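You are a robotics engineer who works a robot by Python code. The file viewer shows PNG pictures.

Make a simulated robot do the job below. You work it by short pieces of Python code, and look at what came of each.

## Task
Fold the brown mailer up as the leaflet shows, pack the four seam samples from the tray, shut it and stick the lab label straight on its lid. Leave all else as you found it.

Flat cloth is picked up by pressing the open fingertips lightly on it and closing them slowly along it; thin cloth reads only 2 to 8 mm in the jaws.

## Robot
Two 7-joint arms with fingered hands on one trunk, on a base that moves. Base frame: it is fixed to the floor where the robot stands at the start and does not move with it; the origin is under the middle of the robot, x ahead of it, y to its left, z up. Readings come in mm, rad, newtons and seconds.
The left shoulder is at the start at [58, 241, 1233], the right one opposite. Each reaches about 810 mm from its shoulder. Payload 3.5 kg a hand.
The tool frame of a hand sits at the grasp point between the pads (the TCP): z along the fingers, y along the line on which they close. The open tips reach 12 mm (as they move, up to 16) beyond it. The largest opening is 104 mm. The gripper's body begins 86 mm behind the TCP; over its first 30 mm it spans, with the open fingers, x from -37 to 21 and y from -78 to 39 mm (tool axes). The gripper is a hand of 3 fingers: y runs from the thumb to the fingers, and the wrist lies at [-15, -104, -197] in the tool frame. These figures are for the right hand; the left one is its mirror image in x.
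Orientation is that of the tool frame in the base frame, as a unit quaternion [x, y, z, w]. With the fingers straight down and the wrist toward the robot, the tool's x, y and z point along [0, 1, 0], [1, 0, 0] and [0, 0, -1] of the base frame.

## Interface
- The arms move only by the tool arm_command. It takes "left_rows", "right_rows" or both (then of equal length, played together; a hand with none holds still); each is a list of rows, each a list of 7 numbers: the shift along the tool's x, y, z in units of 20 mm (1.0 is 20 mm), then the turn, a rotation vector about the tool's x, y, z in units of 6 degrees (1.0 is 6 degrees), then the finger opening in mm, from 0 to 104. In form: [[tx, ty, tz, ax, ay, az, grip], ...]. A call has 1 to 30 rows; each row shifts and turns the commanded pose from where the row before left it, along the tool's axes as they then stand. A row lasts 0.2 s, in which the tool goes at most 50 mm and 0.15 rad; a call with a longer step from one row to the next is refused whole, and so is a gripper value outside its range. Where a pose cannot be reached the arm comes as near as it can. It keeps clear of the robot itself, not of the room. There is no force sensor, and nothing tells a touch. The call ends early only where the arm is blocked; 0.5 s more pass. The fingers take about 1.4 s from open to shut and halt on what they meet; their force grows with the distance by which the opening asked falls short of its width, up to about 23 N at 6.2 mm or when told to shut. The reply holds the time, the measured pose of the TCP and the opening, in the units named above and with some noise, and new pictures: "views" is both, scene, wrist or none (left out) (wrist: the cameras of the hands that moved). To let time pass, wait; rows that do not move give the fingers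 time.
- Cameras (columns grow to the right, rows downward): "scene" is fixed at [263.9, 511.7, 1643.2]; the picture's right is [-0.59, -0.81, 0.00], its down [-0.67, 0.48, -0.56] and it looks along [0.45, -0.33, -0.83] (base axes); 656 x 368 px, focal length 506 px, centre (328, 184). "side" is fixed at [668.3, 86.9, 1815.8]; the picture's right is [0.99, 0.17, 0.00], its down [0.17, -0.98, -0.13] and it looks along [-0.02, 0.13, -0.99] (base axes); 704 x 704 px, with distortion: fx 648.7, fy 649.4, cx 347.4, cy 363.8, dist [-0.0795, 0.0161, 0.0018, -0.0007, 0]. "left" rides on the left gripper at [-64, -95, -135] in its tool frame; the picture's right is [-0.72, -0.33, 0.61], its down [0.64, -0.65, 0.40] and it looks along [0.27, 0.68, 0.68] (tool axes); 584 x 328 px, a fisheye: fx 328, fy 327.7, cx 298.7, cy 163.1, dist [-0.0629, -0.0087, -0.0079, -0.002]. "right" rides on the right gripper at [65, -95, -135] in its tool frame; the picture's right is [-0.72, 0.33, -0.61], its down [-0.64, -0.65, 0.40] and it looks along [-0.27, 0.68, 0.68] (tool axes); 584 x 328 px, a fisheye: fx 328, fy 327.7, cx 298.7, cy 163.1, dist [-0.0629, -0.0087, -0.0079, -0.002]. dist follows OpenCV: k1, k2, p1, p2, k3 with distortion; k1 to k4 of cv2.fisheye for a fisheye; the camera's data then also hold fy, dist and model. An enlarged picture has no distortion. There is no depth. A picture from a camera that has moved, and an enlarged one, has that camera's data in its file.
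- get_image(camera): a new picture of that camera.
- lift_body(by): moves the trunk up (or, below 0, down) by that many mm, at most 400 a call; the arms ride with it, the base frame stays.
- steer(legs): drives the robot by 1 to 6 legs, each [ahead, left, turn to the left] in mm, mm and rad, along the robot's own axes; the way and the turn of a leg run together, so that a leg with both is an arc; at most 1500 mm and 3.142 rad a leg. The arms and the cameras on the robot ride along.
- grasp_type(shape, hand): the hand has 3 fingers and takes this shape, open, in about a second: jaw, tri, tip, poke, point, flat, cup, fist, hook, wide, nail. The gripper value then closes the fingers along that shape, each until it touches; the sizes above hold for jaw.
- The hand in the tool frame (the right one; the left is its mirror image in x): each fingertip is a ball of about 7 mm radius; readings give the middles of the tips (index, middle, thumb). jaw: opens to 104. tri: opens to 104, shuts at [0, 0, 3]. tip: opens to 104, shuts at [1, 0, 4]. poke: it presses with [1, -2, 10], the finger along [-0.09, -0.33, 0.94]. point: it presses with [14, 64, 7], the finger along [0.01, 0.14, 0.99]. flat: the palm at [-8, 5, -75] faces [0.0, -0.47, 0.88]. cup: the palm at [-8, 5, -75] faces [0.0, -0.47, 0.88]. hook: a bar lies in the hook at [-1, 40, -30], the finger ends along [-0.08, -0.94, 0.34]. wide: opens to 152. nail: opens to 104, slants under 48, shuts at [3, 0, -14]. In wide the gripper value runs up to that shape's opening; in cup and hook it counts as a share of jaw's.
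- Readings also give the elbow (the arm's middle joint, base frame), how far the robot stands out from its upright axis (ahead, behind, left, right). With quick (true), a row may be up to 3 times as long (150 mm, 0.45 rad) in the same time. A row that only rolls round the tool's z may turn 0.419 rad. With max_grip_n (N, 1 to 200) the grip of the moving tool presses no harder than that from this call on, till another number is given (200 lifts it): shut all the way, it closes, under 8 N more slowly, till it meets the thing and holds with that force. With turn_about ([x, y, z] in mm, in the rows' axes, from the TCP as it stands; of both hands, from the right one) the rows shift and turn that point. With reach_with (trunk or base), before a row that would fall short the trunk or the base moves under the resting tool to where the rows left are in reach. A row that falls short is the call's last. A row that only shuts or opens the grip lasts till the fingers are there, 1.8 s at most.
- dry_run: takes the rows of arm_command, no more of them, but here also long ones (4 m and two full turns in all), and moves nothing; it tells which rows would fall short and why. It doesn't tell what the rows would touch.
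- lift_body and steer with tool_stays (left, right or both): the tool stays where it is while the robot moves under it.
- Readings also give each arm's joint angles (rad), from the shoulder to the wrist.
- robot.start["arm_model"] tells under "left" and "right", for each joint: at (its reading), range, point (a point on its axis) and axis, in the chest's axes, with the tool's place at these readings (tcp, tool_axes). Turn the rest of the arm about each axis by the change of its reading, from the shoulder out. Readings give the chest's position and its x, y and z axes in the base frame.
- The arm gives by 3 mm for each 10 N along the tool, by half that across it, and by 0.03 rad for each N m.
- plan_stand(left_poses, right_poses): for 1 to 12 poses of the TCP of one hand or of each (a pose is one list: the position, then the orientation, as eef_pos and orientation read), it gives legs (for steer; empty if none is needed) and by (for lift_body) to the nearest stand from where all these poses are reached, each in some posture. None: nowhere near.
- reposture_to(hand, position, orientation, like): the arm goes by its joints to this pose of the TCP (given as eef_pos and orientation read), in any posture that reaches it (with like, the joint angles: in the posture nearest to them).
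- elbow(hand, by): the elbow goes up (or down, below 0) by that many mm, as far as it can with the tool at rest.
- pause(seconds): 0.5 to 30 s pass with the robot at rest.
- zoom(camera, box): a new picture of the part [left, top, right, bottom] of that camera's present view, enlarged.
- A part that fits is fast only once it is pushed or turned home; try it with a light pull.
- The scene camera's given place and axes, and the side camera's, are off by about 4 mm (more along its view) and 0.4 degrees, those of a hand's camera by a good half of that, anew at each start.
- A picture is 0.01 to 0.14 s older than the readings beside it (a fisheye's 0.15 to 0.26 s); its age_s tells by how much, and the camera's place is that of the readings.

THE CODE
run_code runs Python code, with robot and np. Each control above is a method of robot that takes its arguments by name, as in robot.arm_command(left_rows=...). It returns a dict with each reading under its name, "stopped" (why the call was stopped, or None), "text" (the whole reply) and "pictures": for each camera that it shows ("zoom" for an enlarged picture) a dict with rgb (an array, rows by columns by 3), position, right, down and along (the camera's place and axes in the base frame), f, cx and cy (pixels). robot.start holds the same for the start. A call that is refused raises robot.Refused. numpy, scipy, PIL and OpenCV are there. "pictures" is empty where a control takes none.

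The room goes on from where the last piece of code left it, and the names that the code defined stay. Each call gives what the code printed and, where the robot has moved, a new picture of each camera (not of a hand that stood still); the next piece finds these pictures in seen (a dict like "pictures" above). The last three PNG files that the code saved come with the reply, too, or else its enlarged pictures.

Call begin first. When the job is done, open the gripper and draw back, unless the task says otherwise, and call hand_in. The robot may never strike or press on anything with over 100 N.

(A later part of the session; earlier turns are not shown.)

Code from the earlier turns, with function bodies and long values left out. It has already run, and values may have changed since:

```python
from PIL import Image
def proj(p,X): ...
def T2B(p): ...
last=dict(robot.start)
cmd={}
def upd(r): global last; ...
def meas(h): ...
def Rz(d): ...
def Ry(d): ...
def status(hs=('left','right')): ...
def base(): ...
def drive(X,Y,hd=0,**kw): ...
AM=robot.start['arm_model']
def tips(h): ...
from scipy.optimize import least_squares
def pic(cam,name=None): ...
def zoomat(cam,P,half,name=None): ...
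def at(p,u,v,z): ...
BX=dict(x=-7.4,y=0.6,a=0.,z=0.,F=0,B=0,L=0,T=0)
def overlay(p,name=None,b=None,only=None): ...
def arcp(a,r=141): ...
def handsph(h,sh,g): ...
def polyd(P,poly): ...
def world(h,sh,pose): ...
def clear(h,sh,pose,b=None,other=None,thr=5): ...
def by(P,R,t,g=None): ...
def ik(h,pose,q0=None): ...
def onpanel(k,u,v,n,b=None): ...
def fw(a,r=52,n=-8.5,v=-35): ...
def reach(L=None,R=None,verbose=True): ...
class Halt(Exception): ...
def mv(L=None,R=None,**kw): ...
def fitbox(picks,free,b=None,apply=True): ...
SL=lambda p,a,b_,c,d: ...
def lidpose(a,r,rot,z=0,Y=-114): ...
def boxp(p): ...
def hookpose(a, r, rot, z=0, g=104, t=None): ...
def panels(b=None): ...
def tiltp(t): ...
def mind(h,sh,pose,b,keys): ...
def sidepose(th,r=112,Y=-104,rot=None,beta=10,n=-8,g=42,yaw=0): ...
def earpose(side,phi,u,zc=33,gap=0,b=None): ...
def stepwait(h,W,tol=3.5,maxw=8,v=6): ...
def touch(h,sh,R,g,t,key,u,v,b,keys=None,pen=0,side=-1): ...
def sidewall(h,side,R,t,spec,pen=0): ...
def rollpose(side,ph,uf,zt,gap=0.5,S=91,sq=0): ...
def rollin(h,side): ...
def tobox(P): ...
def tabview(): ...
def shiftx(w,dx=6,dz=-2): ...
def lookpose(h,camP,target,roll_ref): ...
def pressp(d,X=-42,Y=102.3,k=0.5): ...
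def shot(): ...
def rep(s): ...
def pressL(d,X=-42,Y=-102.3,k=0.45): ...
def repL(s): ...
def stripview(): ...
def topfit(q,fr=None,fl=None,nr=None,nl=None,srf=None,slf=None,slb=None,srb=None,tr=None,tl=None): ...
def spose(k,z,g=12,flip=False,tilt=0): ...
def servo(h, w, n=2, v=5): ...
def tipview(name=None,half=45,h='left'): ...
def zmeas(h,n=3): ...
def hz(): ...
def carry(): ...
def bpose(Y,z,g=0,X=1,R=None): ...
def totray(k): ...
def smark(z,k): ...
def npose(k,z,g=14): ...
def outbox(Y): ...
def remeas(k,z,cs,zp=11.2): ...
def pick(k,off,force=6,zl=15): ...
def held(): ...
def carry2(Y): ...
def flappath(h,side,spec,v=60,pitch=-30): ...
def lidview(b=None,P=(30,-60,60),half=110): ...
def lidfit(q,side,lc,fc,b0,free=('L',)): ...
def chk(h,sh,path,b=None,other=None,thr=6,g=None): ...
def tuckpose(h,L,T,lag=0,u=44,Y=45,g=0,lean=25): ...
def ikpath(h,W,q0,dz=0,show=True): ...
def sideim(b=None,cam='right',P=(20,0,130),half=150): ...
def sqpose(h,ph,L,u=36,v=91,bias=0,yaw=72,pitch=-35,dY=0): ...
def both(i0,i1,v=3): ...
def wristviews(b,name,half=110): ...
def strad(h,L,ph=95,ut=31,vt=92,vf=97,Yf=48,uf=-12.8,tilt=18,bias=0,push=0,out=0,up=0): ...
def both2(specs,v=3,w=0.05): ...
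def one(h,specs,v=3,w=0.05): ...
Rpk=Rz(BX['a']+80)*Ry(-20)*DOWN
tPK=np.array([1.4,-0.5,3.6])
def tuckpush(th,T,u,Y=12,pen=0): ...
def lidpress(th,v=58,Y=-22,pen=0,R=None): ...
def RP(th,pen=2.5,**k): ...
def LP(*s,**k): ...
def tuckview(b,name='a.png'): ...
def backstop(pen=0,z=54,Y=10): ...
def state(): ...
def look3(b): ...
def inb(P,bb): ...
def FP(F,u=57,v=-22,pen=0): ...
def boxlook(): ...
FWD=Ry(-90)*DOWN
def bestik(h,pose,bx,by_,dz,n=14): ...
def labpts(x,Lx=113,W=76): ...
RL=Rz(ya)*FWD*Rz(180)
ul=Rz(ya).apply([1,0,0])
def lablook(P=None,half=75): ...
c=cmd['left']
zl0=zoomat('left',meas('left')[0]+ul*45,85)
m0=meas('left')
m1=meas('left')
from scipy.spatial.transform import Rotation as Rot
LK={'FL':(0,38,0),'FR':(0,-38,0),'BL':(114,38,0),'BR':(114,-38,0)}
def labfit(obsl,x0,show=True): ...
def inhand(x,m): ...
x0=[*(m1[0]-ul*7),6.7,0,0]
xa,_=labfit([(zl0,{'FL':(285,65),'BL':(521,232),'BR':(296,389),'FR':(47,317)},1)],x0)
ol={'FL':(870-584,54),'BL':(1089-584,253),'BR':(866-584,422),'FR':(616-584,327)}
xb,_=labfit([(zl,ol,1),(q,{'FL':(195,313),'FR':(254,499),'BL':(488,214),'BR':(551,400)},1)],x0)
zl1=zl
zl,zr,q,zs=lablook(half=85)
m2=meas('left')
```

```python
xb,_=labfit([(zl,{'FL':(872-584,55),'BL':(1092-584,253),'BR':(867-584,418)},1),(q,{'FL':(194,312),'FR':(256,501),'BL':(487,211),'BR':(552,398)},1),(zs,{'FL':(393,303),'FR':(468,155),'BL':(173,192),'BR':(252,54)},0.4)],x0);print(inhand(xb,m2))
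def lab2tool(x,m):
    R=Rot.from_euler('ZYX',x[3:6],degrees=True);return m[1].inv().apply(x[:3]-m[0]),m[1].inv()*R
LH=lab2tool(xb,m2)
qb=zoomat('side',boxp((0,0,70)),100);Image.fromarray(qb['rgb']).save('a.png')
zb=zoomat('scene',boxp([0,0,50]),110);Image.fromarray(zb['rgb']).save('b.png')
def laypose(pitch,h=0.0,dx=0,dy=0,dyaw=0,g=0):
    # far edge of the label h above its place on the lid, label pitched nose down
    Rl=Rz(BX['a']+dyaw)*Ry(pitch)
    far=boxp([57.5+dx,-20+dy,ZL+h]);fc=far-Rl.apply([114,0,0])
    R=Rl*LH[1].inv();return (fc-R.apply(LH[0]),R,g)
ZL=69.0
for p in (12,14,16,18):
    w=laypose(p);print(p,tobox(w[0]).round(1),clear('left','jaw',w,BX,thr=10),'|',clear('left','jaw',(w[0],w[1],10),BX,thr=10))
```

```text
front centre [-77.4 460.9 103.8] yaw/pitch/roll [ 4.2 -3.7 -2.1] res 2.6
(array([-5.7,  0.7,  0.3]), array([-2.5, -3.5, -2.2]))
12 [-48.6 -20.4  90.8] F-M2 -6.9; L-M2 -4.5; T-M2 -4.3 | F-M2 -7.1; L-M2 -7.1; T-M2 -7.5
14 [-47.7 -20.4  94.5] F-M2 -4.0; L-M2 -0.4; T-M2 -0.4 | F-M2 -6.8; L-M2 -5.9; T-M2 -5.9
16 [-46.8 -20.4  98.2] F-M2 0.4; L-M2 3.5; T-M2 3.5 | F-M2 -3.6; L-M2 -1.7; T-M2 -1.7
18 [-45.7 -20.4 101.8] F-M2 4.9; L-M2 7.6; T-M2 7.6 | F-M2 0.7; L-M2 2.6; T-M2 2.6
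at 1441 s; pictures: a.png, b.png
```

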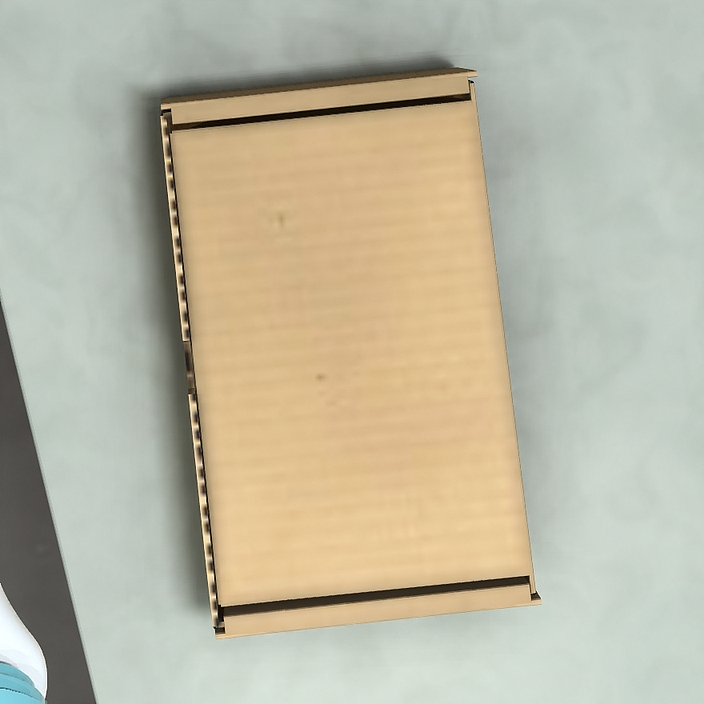

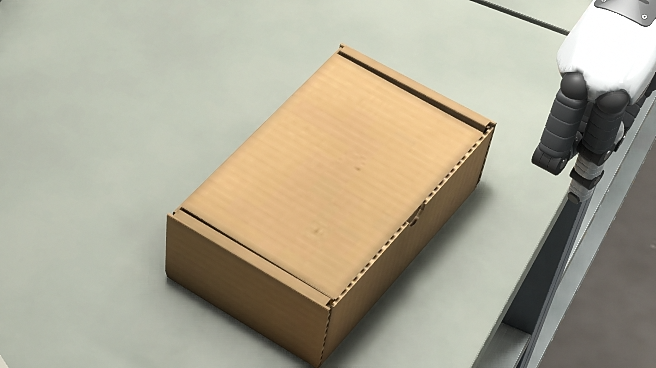

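```python
picks=[(qb,'L',(130.5,98.2,-.7),(171,131)),(qb,'L',(130.5,-98.2,-.7),(220,606)),(qb,'L',(0,98.2,-.7),(474,100)),(qb,'L',(0,-98.2,-.7),(533,575)),
(qb,'F',(68,105.5,0),(215,627)),(qb,'F',(68,-105.5,0),(164,114)),(qb,'F',(68,11,0),(192,395)),(qb,'F',(68,-11,0),(186,341)),
(qb,'Sl',(68.5,68.2,-.7),(160,105)),(qb,'Sl',(68.5,-68.2,-.7),(478,73)),(qb,'Sr',(68.5,-68.2,-.7),(216,638)),(qb,'Sr',(68.5,68.2,-.7),(541,603)),
(zb,'F',(68,-105.5,0),(333,305)),(zb,'F',(68,105.5,0),(494,126)),(zb,'Sl',(68.5,-68.2,-.7),(167,214)),(zb,'Sl',(68.5,68.2,-.7),(327,307)),(zb,'Sl',(0,-68.2,-.7),(165,276)),(zb,'L',(130.5,-98.2,-.7),(484,133))]
o=fitbox(picks,['x','y','a','F','B','L']);print('theta',180-BX['B']-BX['L'])
print('lid centre',tobox(onpanel('L',65.25,0,-.75)))
wl=laypose(18)
Rp2=Rz(BX['a'])*Rz(5)*Rpk
wr=by(boxp([52,-20,78]),Rp2,tPK,0)
def ikat(h,pose,bx,by_,dz,q0):
    (x,y),hd=base();lo,hi=np.array(AM[h]['range']).T
    q,e=ik(h,(pose[0]-[bx-x,by_-y,dz],pose[1]),q0);return round(float(np.minimum(q-lo,hi-q).min()),2),q.round(2).tolist(),round(e,1)
for bx,by_ in [(-560,-20),(-560,-100),(-590,-60),(-540,0),(-580,20)]:
    print(bx,by_,'L',ikat('left',wl,bx,by_,0,last['left_joint angles']),'R',ikat('right',wr,bx,by_,0,[0.8,0.47,-0.74,1.5,1.36,-1.07,-0.66]))
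print(clear('right','poke',wr,BX,other=('jaw',wl),thr=30))
```

```text
{'x': -8.0, 'y': -14.0, 'a': -8.3, 'F': 89.0, 'B': 91.0, 'L': 90.6} res [ 0.  0.  0.  1.  0.  0. -1.  1.  0.  0. -1.  1. -1. -1.  0. -0.  1.  2. -1.  1. -1. -1.  0. -1. -2.  2. -2.  0. -1.  0.  1.  3. -1. -1. -1.  0.]
theta -1.5999999999999943
lid centre [ 0.3  0.  67.7]
-560 -20 L (0.28, [0.89, 0.11, -1.19, 1.77, 0.24, -1.73, -2.04], np.float64(0.0)) R (0.58, [1.02, 0.18, -0.69, 0.93, 1.48, -1.06, -1.12], np.float64(0.1))
-560 -100 L (0.32, [0.86, 0.37, -1.14, 1.98, 0.32, -1.69, -2.07], np.float64(0.0)) R (0.4, [1.08, 0.0, -0.74, 0.79, 1.42, -0.96, -1.09], np.float64(0.1))
-590 -60 L (0.36, [0.92, 0.22, -1.15, 1.78, 0.31, -1.65, -2.1], np.float64(0.0)) R (0.37, [1.2, -0.04, -0.64, 0.47, 1.5, -1.03, -1.34], np.float64(0.3))
-540 0 L (0.24, [0.87, 0.05, -1.21, 1.78, 0.19, -1.77, -2.02], np.float64(0.0)) R (0.68, [0.95, 0.28, -0.69, 1.11, 1.48, -1.07, -1.06], np.float64(0.0))
-580 20 L (0.34, [0.93, -0.02, -1.18, 1.57, 0.22, -1.67, -2.06], np.float64(0.0)) R (0.59, [1.09, 0.19, -0.63, 0.76, 1.53, -1.13, -1.28], np.float64(0.1))
B-I3 9.4; L-I3 2.7
at 1441 s; pictures: none, as the robot has not moved
```

```python
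c=cmd['left'];Rmid=Rz(-4)*Ry(6)*LH[1].inv()
mv(L=[(c[0]+[-15,0,35],c[1],0),(np.array([-90,300,150.]),Rmid,0)],v=20,w=0.05)
drive(-694,-40,-0.4)
cmd['left']=(cmd['left'][0],cmd['left'][1],0.);cmd['right']=(cmd['right'][0],cmd['right'][1],0.)
status()
```

```text
left pos [-90.8 298.  149.3] err [-0.8 -2.  -0.7] rot err deg [-0.  0.  0.] grip 0.0 J [0.95, 0.48, -1.04, 1.83, 0.28, -1.45, -2.14]
None (array([-697.6,  -43.5]), np.float64(-0.4947064375238951))
left pos [-91.   97.3 149.5] err [0. 0. 0.] rot err deg [0. 0. 0.] grip 0.0 J [0.95, 0.48, -1.04, 1.83, 0.28, -1.45, -2.14]
right pos [-175.7 -168.7  189.9] err [0. 0. 0.] rot err deg [0. 0. 0.] grip 0.0 J [1.04, 0.56, -0.65, 1.51, 1.59, -1.41, -0.75]
at 1445 s; pictures: scene, right, left, side
```

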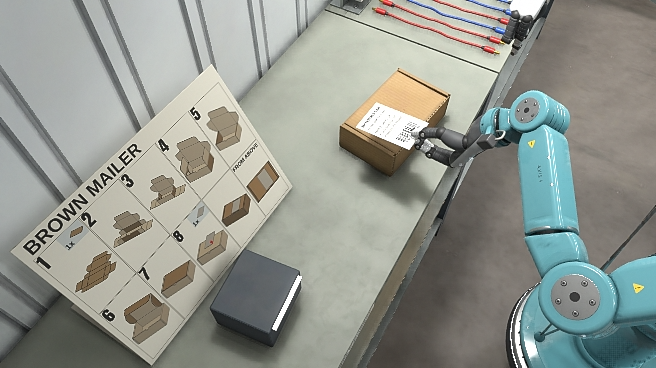

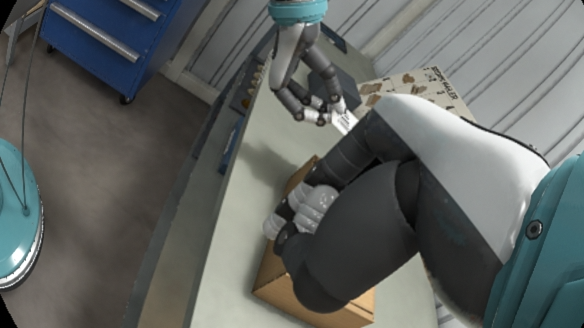

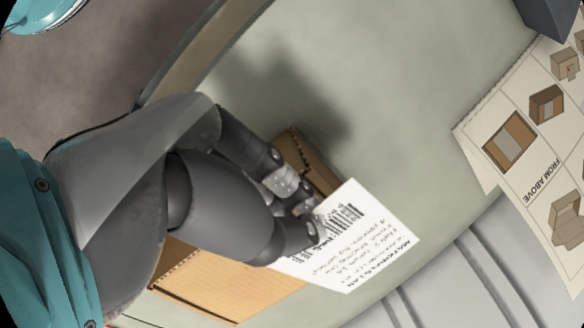

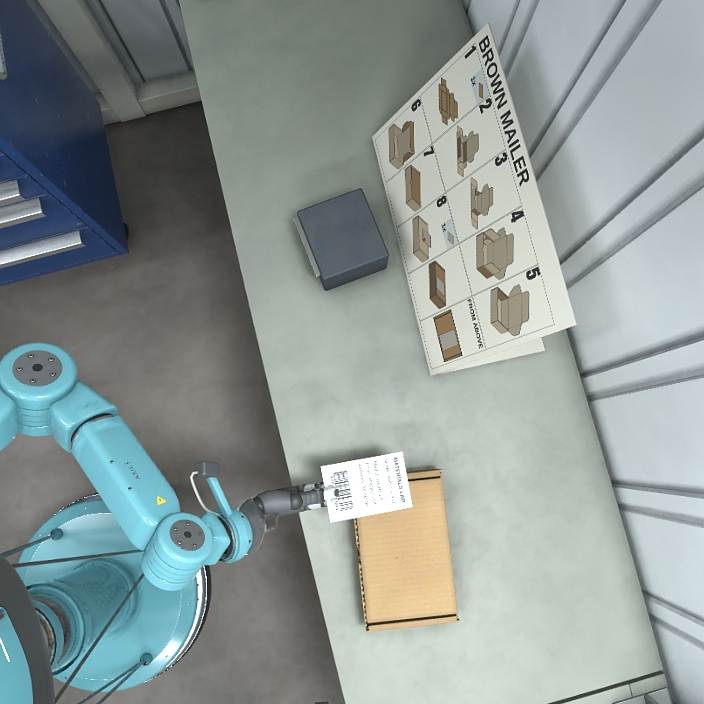

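```python
drive(-565,-42,-0.4)
cmd['left']=(cmd['left'][0],cmd['left'][1],0.);cmd['right']=(cmd['right'][0],cmd['right'][1],0.)
ZL=69.3
w=laypose(18,h=25)
mv(L=[(w[0]+[20,30,15],w[1],0),w],v=20,w=0.05)
offL=servo('left',w);print(offL)
P=boxp([0,-20,95])
zl=zoomat('left',P,90);q=zoomat('side',boxp([0,-10,80]),90);zs=zoomat('scene',P,90);m3=meas('left')
Image.fromarray(zl['rgb']).save('a.png');Image.fromarray(q['rgb']).save('b.png');Image.fromarray(zs['rgb']).save('c.png')
```

```text
None (array([-569.5,  -38.4]), np.float64(-0.6092979965500598))
left pos [-55.8 -25.9 127.8] err [0.4 1.7 0.7] rot err deg [ 0.  -0.3  0.2] grip 0.0 J [0.95, 0.18, -1.18, 1.87, 0.32, -1.79, -2.02]
[ 0.4 -1.8 -1.2]
at 1452 s; pictures: scene, right, left, side, a.png, b.png, c.png
```

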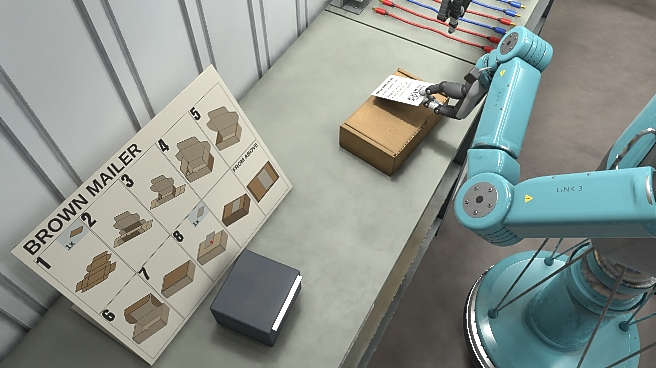

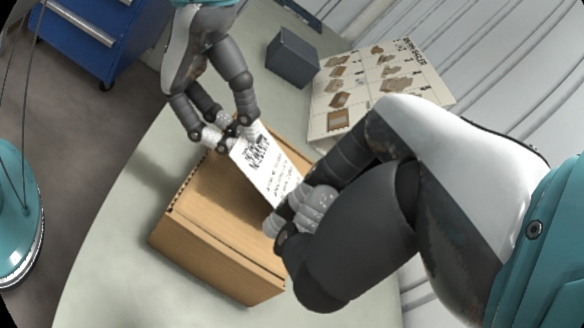

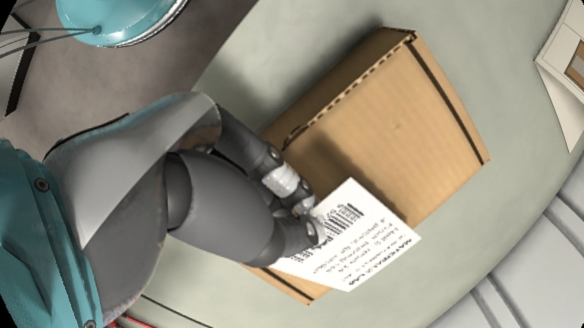

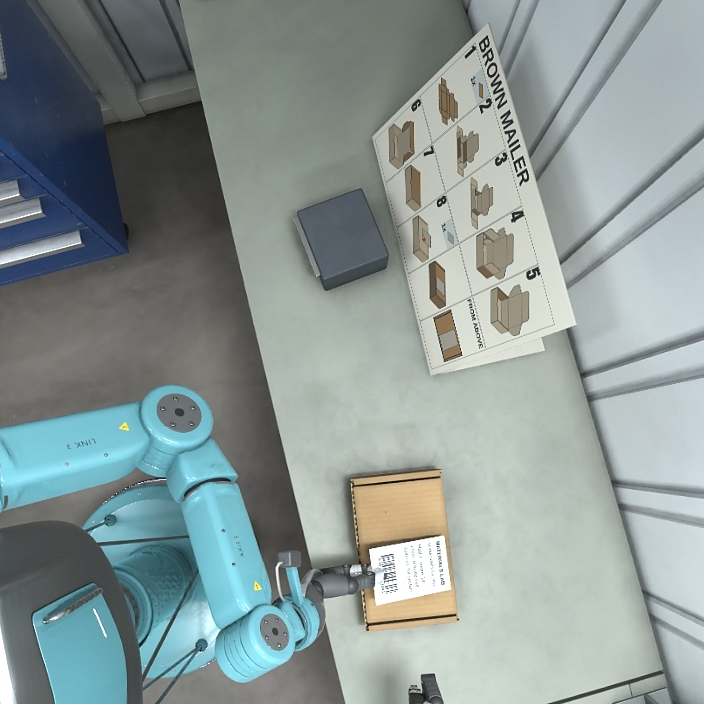

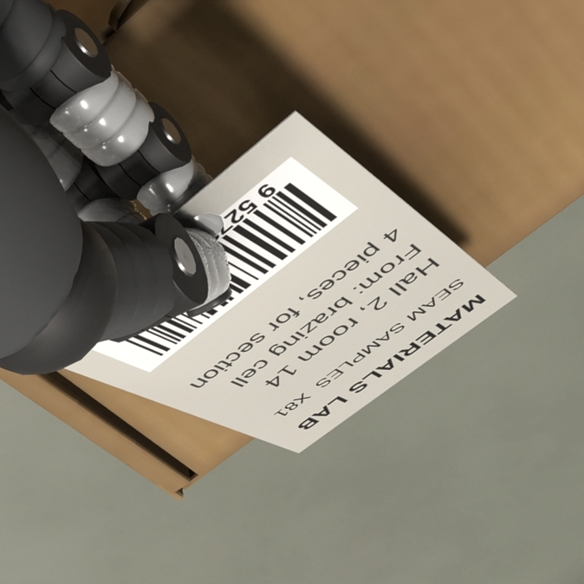

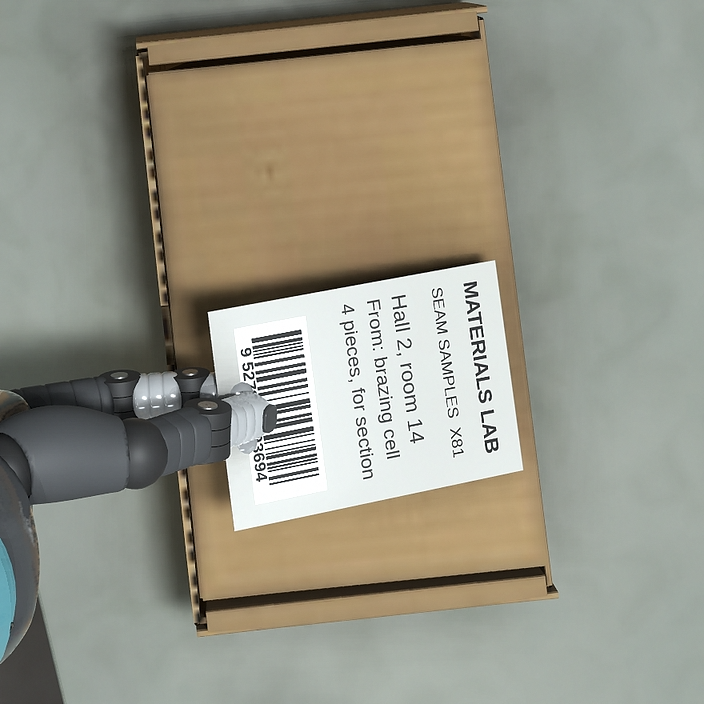

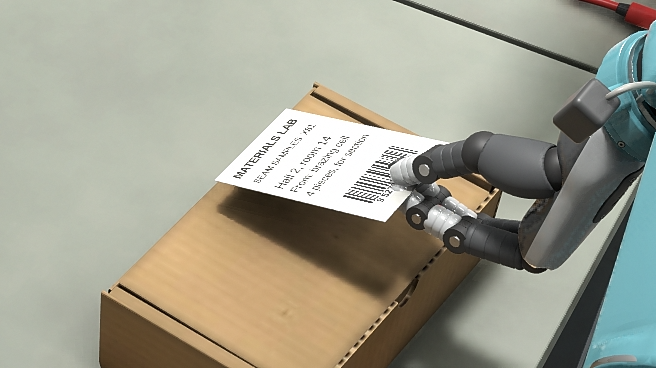

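```python
x0=[*m3[0],-8,18,0]
def rep(x):
    R=Rot.from_euler('ZYX',x[3:6],degrees=True)
    print({k:tobox(x[:3]+R.apply(v)).round(1).tolist() for k,v in LK.items()},'rel ypr',(Rz(-BX['a'])*R).as_euler('ZYX',degrees=True).round(1))
oq={'FL':(208,311),'FR':(234,531),'BL':(495,261),'BR':(523,470)};os_={'FL':(384,222),'BL':(215,180),'BR':(286,109)};ol={'FL':(296,111),'BL':(517,295),'BR':(300,453)}
xa,_=labfit([(q,oq,1),(zs,os_,1)],x0);rep(xa);print(inhand(xa,m3))
xb,_=labfit([(q,oq,1),(zs,os_,.5),(zl,ol,1)],x0);rep(xb);print(inhand(xb,m3))
print('lid corners in q',[proj(q,T2B(onpanel('L',u,v,-.7)))[0].round() for u,v in ((0,98.2),(0,-98.2),(130.5,98.2),(130.5,-98.2))])
pl=pic('left');Image.fromarray(overlay(pl,only=['L','F','Sl','Sr'])).resize((1168,656),Image.LANCZOS).save('a.png')
Image.fromarray(overlay(zs,only=['L','F','Sl','Sr'])).save('b.png')
```

```text
front centre [-62.4 -28.4 127.8] yaw/pitch/roll [-7.1 17.9  1.3] res 1.8
{'FL': [-52.3, 15.9, 128.6], 'FR': [-51.2, -60.1, 126.9], 'BL': [56.2, 18.2, 93.6], 'BR': [57.2, -57.8, 92.0]} rel ypr [ 1.2 17.9  1.3]
(array([-6.1, -1.1, -0.7]), array([-1.4, -3.3, -1.5]))
front centre [-62.1 -27.6 134.1] yaw/pitch/roll [-6.8 18.4  1.5] res 4.1
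{'FL': [-52.2, 16.7, 135.0], 'FR': [-50.9, -59.3, 133.2], 'BL': [55.9, 19.4, 99.1], 'BR': [57.2, -56.5, 97.2]} rel ypr [ 1.5 18.4  1.5]
(array([-8.1,  0.1,  5.2]), array([-1.2, -2.7, -1.3]))
lid corners in q [array([484.,  39.]), array([548., 566.]), array([148.,  73.]), array([202., 601.])]
at 1452 s; pictures: a.png, b.png
```

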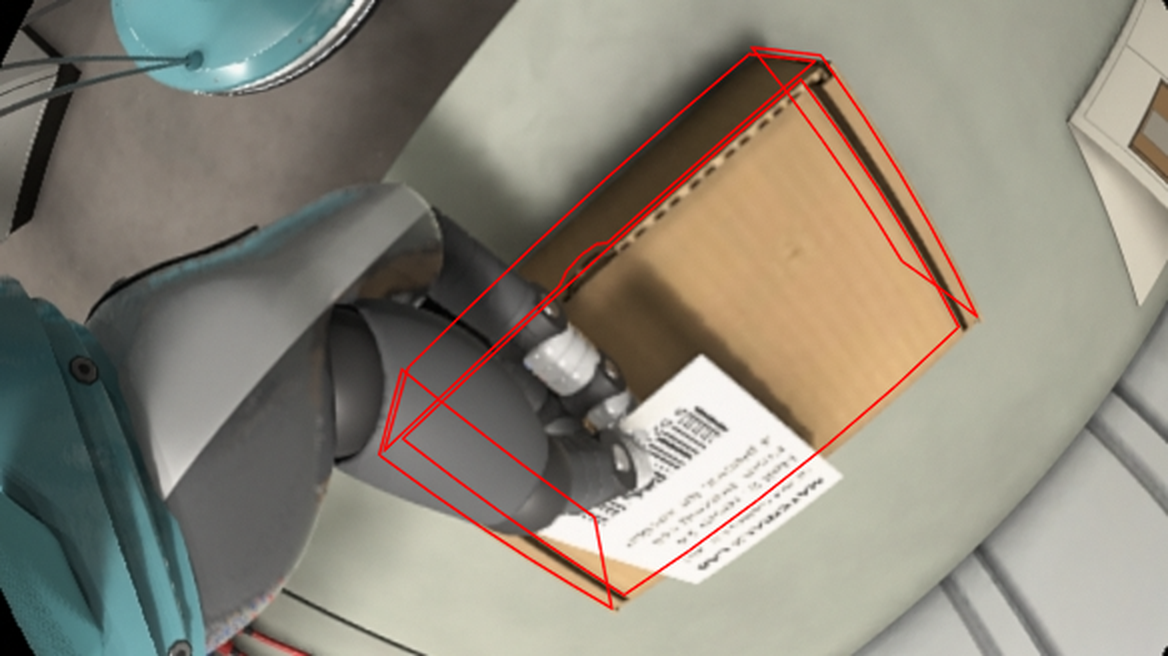

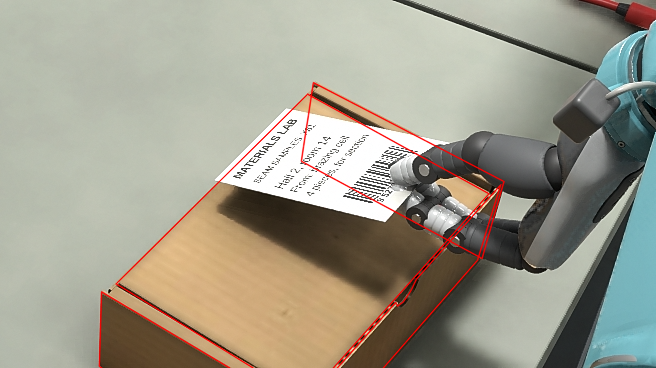

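```python
LH=lab2tool(xa,m3)
w=laypose(18,h=4.5,dx=0)
mv(L=[(w[0]+offL+[0,0,10],w[1],0),(w[0]+offL,w[1],0)],v=6,w=0.03)
offL=servo('left',w);print(offL)
wr=by(boxp([52,-20,78]),Rp2,tPK,0)
wr0=(wr[0]+[5,-75,45],Rp2,0)
print(chk('right','poke',[wr0],BX,other=('jaw',cmd['left']),thr=15))
mv(R=[wr0],v=25)
P=boxp([0,-20,85])
zl=zoomat('left',P,90);q=zoomat('side',boxp([0,-20,80]),70);zs=zoomat('scene',P,80);m3=meas('left');zr=zoomat('right',P,80)
Image.fromarray(np.hstack([zl['rgb'],zr['rgb']])).save('a.png');Image.fromarray(q['rgb']).save('b.png');Image.fromarray(zs['rgb']).save('c.png')
```

```text
left pos [-54.6 -26.6 107.2] err [0.3 1.3 0.9] rot err deg [ 0.3 -0.3 -0.2] grip 0.0 J [0.92, 0.2, -1.2, 1.85, 0.3, -1.71, -2.02]
[-0.9 -1.1 -0.6]
0
right pos [  47.  -116.6  126.5] err [ 0.3  0.8 -0.1] rot err deg [0.1 0.1 0.1] grip 0.0 J [1.06, 0.3, -0.64, 1.02, 1.53, -1.18, -1.08]
at 1458 s; pictures: scene, right, left, side, a.png, b.png, c.png
```

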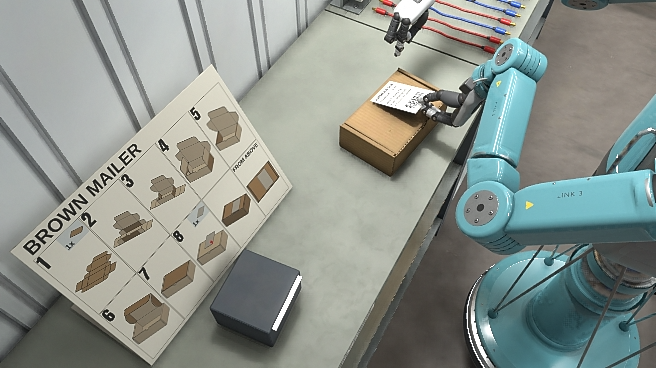

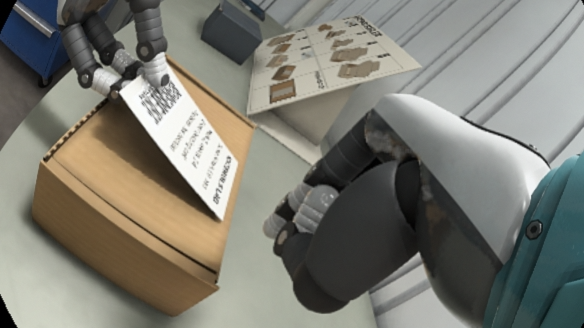

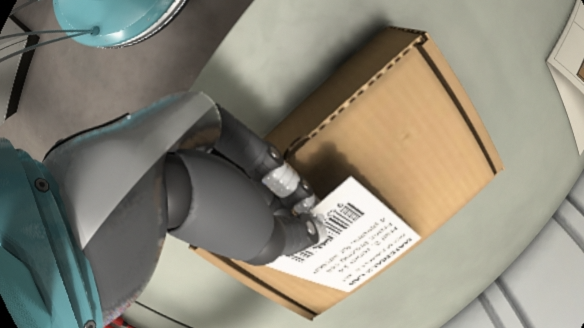

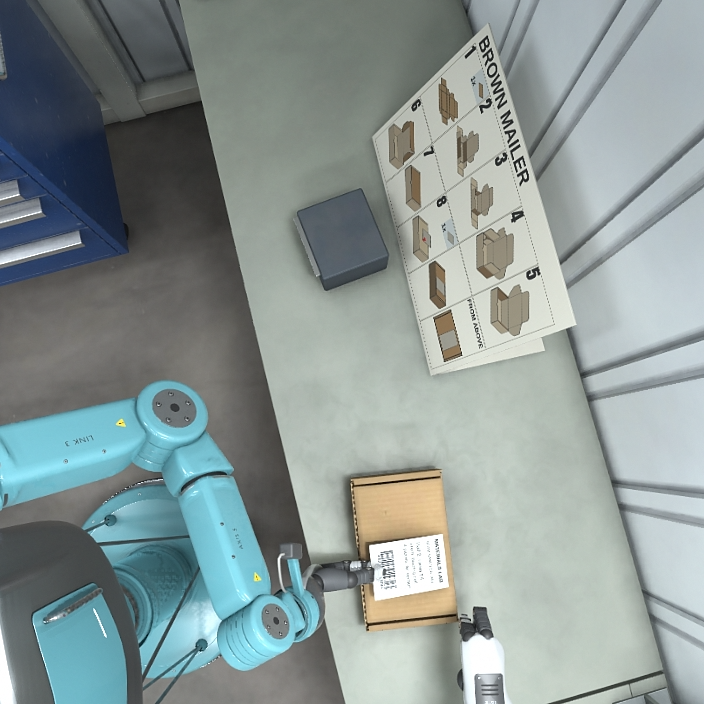

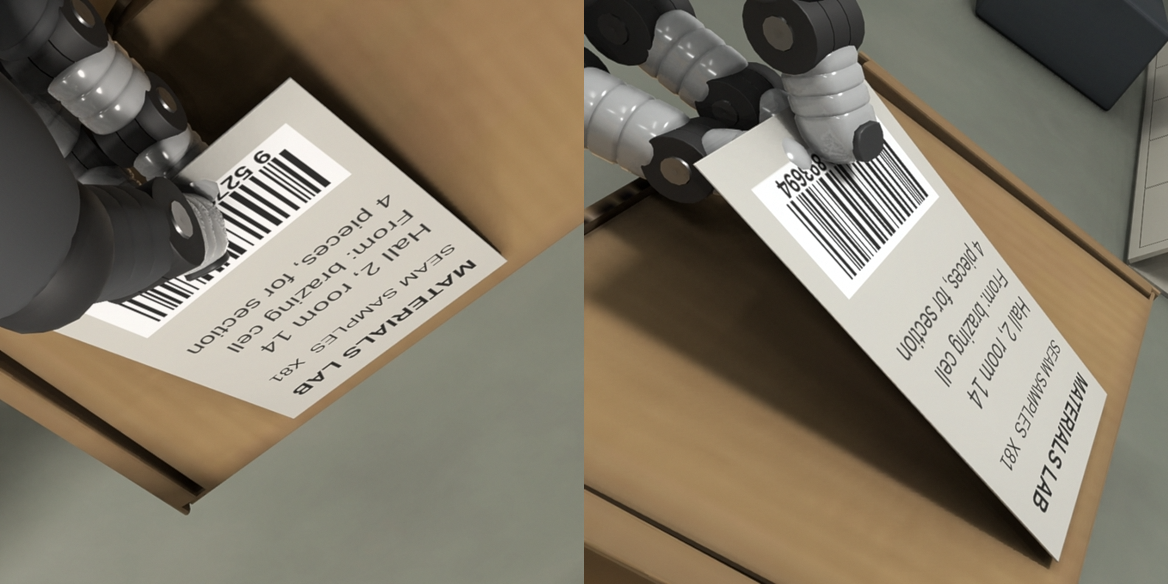

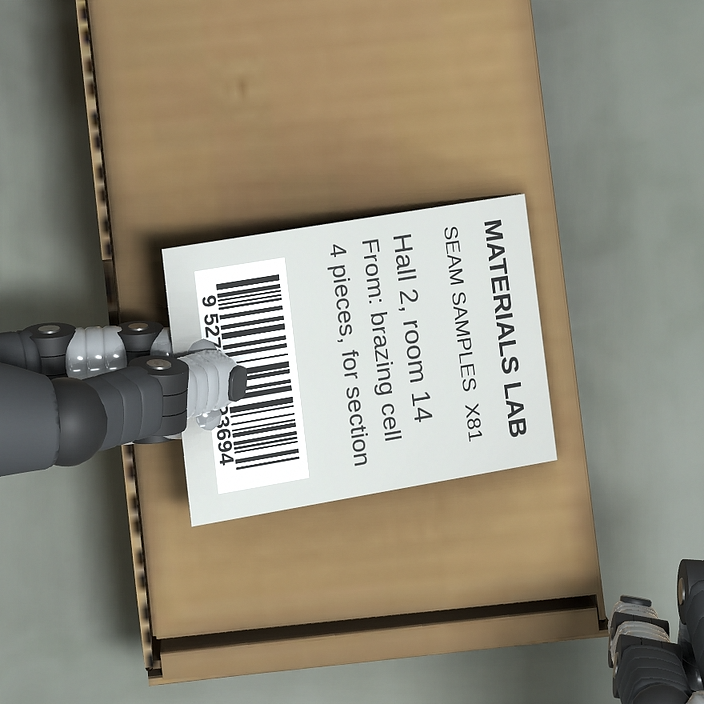

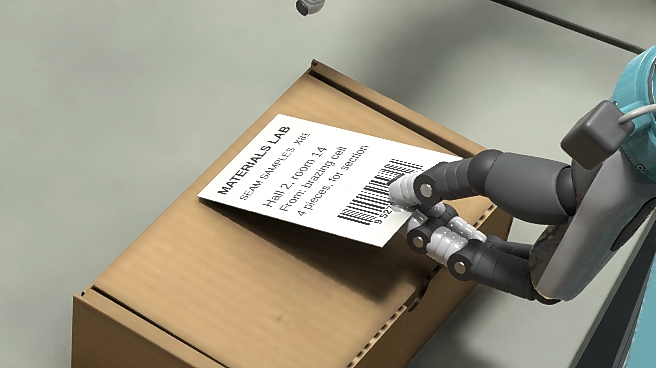

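```python
x0=[*m3[0],-8,18,0]
oq={'FL':(162,248),'FR':(192,526),'BL':(524,194),'BR':(557,461)};os_={'FL':(382,247),'BL':(197,197),'BR':(276,114)}
xa,_=labfit([(q,oq,1),(zs,os_,1)],x0);rep(xa);print(inhand(xa,m3))
print('back edge of lid',tobox(at(q,529,0,69.5)),tobox(at(q,600,595,69.5)),'front',tobox(at(q,158,638,66)),tobox(at(q,95,0,66)))
# right finger offset
tp=tips('right')[0];print(tp,proj(zs,T2B(tp)),proj(q,T2B(tp)))
pr=pic('right');Image.fromarray(overlay(pr,only=['L','F','Sl','Sr'])).resize((1168,656),Image.LANCZOS).save('a.png')
Image.fromarray(overlay(zr,only=['L','F','Sl','Sr'])).save('b.png')
Rl=Rot.from_euler('ZYX',xa[3:6],degrees=True)
print({k:proj(zr,T2B(xa[:3]+Rl.apply(v)))[0].round() for k,v in LK.items()},'seen',{'FR':(695-584,160),'BL':(1106-584,395),'BR':(1058-584,560)})
```

```text
front centre [-61.9 -26.3 108.2] yaw/pitch/roll [-8.4 17.9 -1. ] res 2.2
{'FL': [-51.7, 18.0, 107.6], 'FR': [-51.5, -58.0, 108.9], 'BL': [56.8, 17.8, 72.6], 'BR': [57.0, -58.2, 73.9]} rel ypr [-0.1 17.9 -1. ]
(array([-6.3, -1.4, -2.5]), array([-1.4, -3.3, -2.7]))
back edge of lid [65.9 73.4 69.5] [ 65.5 -98.2  69.5] front [-64.2 -97.8  66. ] [-63.3  86.5  66. ]
[  44.2 -115.   124. ] [[309.1   0. ]] [[632.7 623.1]]
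{'FL': array([268.,  63.]), 'FR': array([108., 158.]), 'BL': array([521., 393.]), 'BR': array([473., 560.])} seen {'FR': (111, 160), 'BL': (522, 395), 'BR': (474, 560)}
at 1458 s; pictures: a.png, b.png
```

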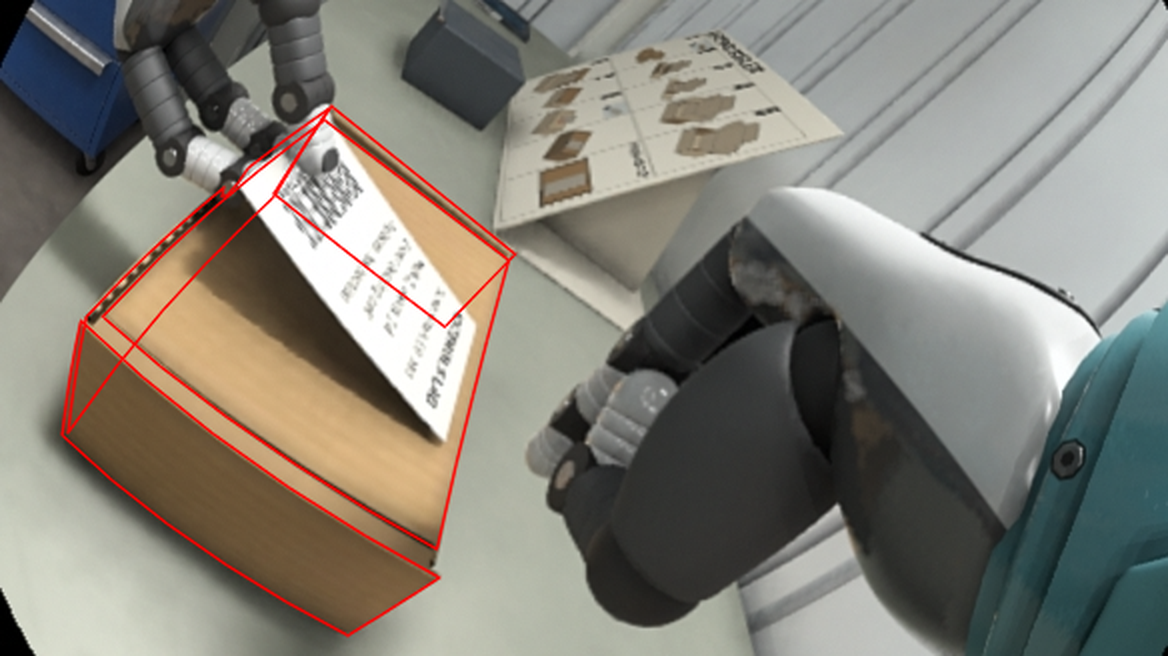

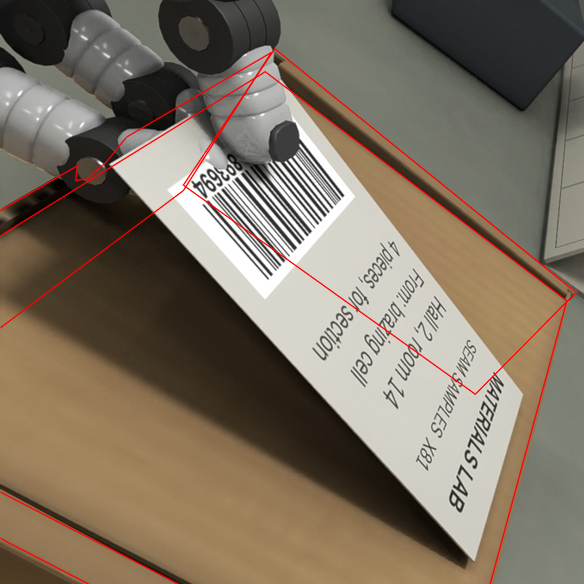

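```python
c=cmd['left'];ex=Rz(BX['a']).apply([1,0,0])
mv(L=[(c[0]+ex*0.6+[0,0,-4.3],c[1],0)],v=2)
wr=by(boxp([52,-20,90]),Rp2,tPK,0)
print(chk('right','poke',[(wr[0]+[0,0,15],Rp2,0),wr],BX,other=('jaw',cmd['left']),thr=10))
mv(R=[(wr[0]+[0,0,15],Rp2,0),wr],v=20)
offR=servo('right',wr);print(offR,tobox(tips('right')[0]))
def look4():
    P=boxp([0,-20,85])
    zl=zoomat('left',P,90);q=zoomat('side',boxp([0,-20,80]),70);zs=zoomat('scene',P,80);zr=zoomat('right',P,80)
    Image.fromarray(np.hstack([zl['rgb'],zr['rgb']])).save('a.png');Image.fromarray(q['rgb']).save('b.png');Image.fromarray(zs['rgb']).save('c.png');return zl,zr,q,zs
zl,zr,q,zs=look4()
```

```text
left pos [-55.6 -25.8 102.9] err [-0.   1.5  0.2] rot err deg [ 0.3 -0.2 -0. ] grip 0.2 J [0.92, 0.21, -1.2, 1.85, 0.29, -1.7, -2.02]
0
right pos [ 40.1 -41.   93.3] err [-1.6  1.4 -0.3] rot err deg [0.1 0.1 0.1] grip 0.0 J [1.04, 0.14, -0.69, 0.93, 1.44, -1.06, -1.08]
[ 1.3 -0.8 -0.7] [ 50.8 -19.2  90.5]
at 1463 s; pictures: scene, right, left, side, a.png, b.png, c.png
```

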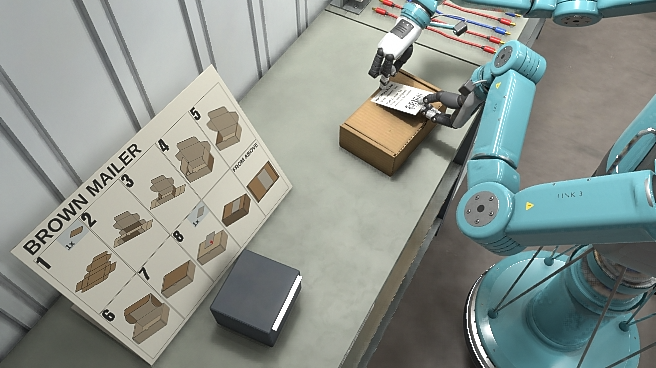

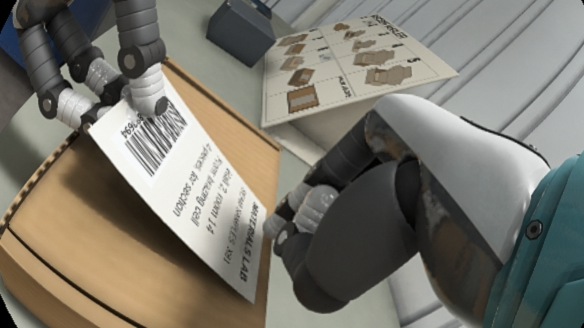

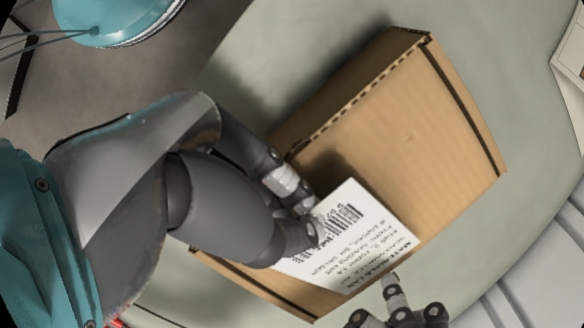

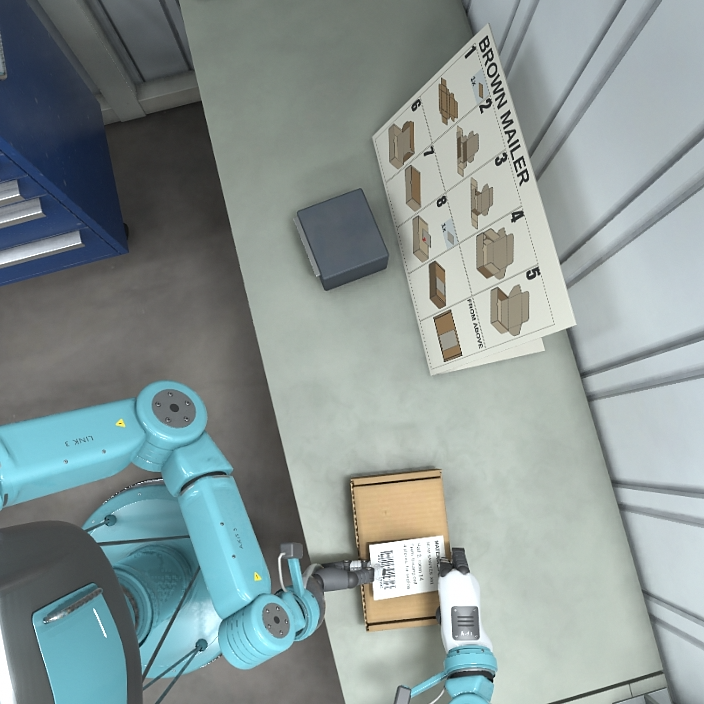

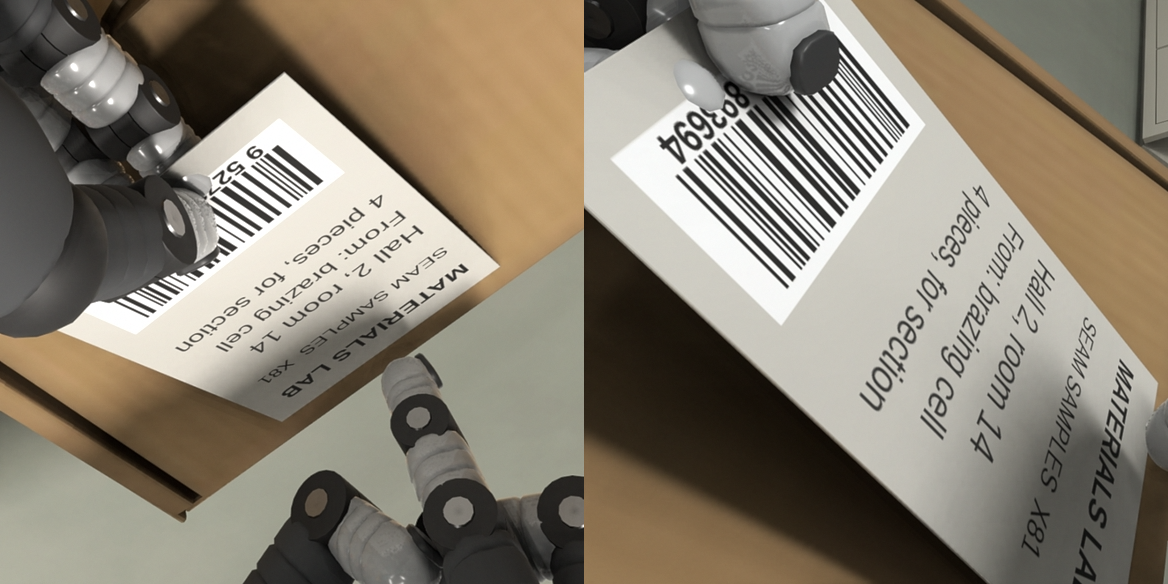

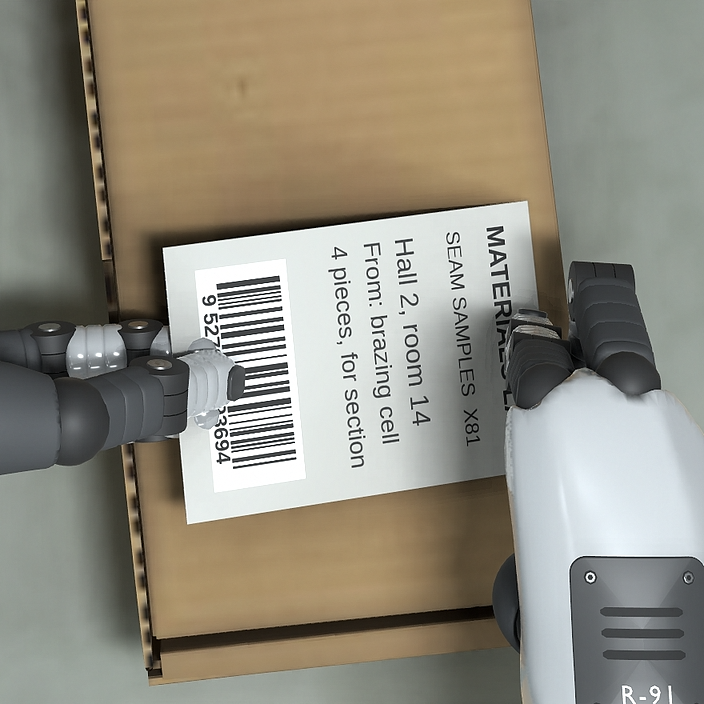

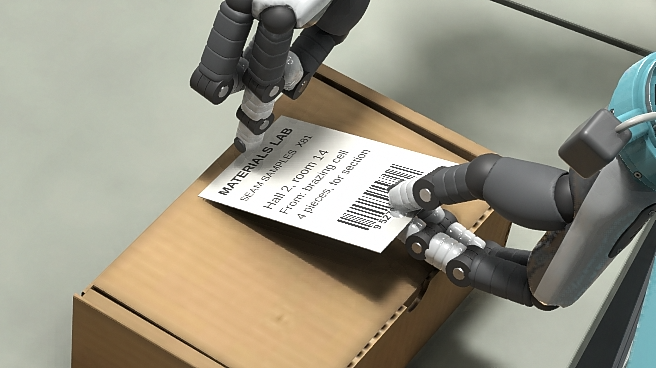

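```python
m3=meas('left');x0=[*m3[0],-8,18,0]
pr=pic('right')
oq={'FL':(163,247),'FR':(188,524),'BL':(527,201)};os_={'FL':(381,253),'BL':(197,196),'BR':(279,116)}
xa,_=labfit([(q,oq,1),(zs,os_,1),(zr,{'BL':(1157-584,385)},.5)],x0);rep(xa);print(inhand(xa,m3))
print('tip',tobox(tips('right')[0]),proj(zs,T2B(tips('right')[0])),proj(zl,T2B(tips('right')[0])))
z1=zoomat('right',boxp([55,-50,72]),25);z2=zoomat('scene',boxp([55,0,75]),30)
Image.fromarray(z1['rgb']).save('a.png');Image.fromarray(z2['rgb']).save('b.png')
```

```text
front centre [-62.3 -27.  102.1] yaw/pitch/roll [-9.4 16.4 -0.2] res 3.2
{'FL': [-51.1, 17.3, 101.9], 'FR': [-52.5, -58.7, 102.2], 'BL': [58.2, 15.1, 69.8], 'BR': [56.8, -60.9, 70.1]} rel ypr [-1.1 16.4 -0.2]
(array([-5.8, -2.2, -3. ]), array([-2.5, -4.8, -1.6]))
tip [ 50.8 -19.2  90.5] [[248.5 137.1]] [[397.9 375. ]]
at 1463 s; pictures: a.png, b.png
```

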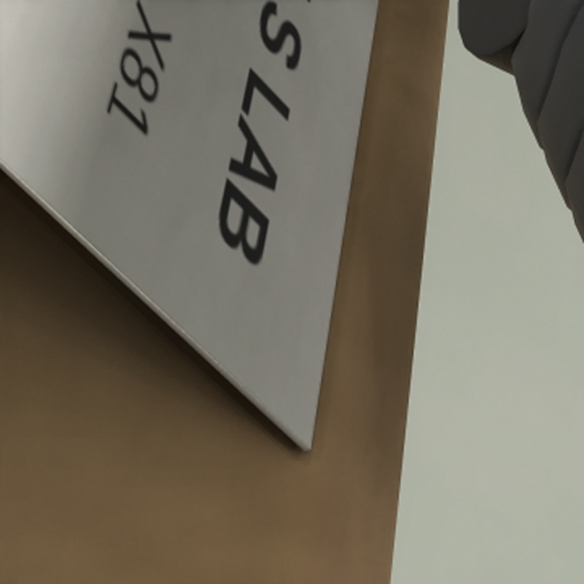

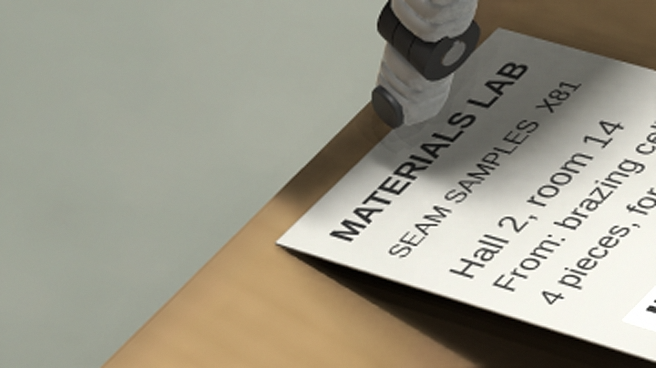

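```python
c=cmd['left'];ey=Rz(BX['a']).apply([0,1,0])
mv(L=[(c[0]+ey*0.7,Rz(1.1)*c[1],0)],v=2,w=0.01)
upd(robot.pause(seconds=0.7))
zl,zr,q,zs=look4()
```

```text
left pos [-55.  -25.4 103. ] err [0.4 1.3 0.3] rot err deg [ 0.2 -0.3 -0.3] grip 0.2 J [0.92, 0.2, -1.2, 1.84, 0.29, -1.7, -2.01]
at 1465 s; pictures: scene, side, a.png, b.png, c.png
```

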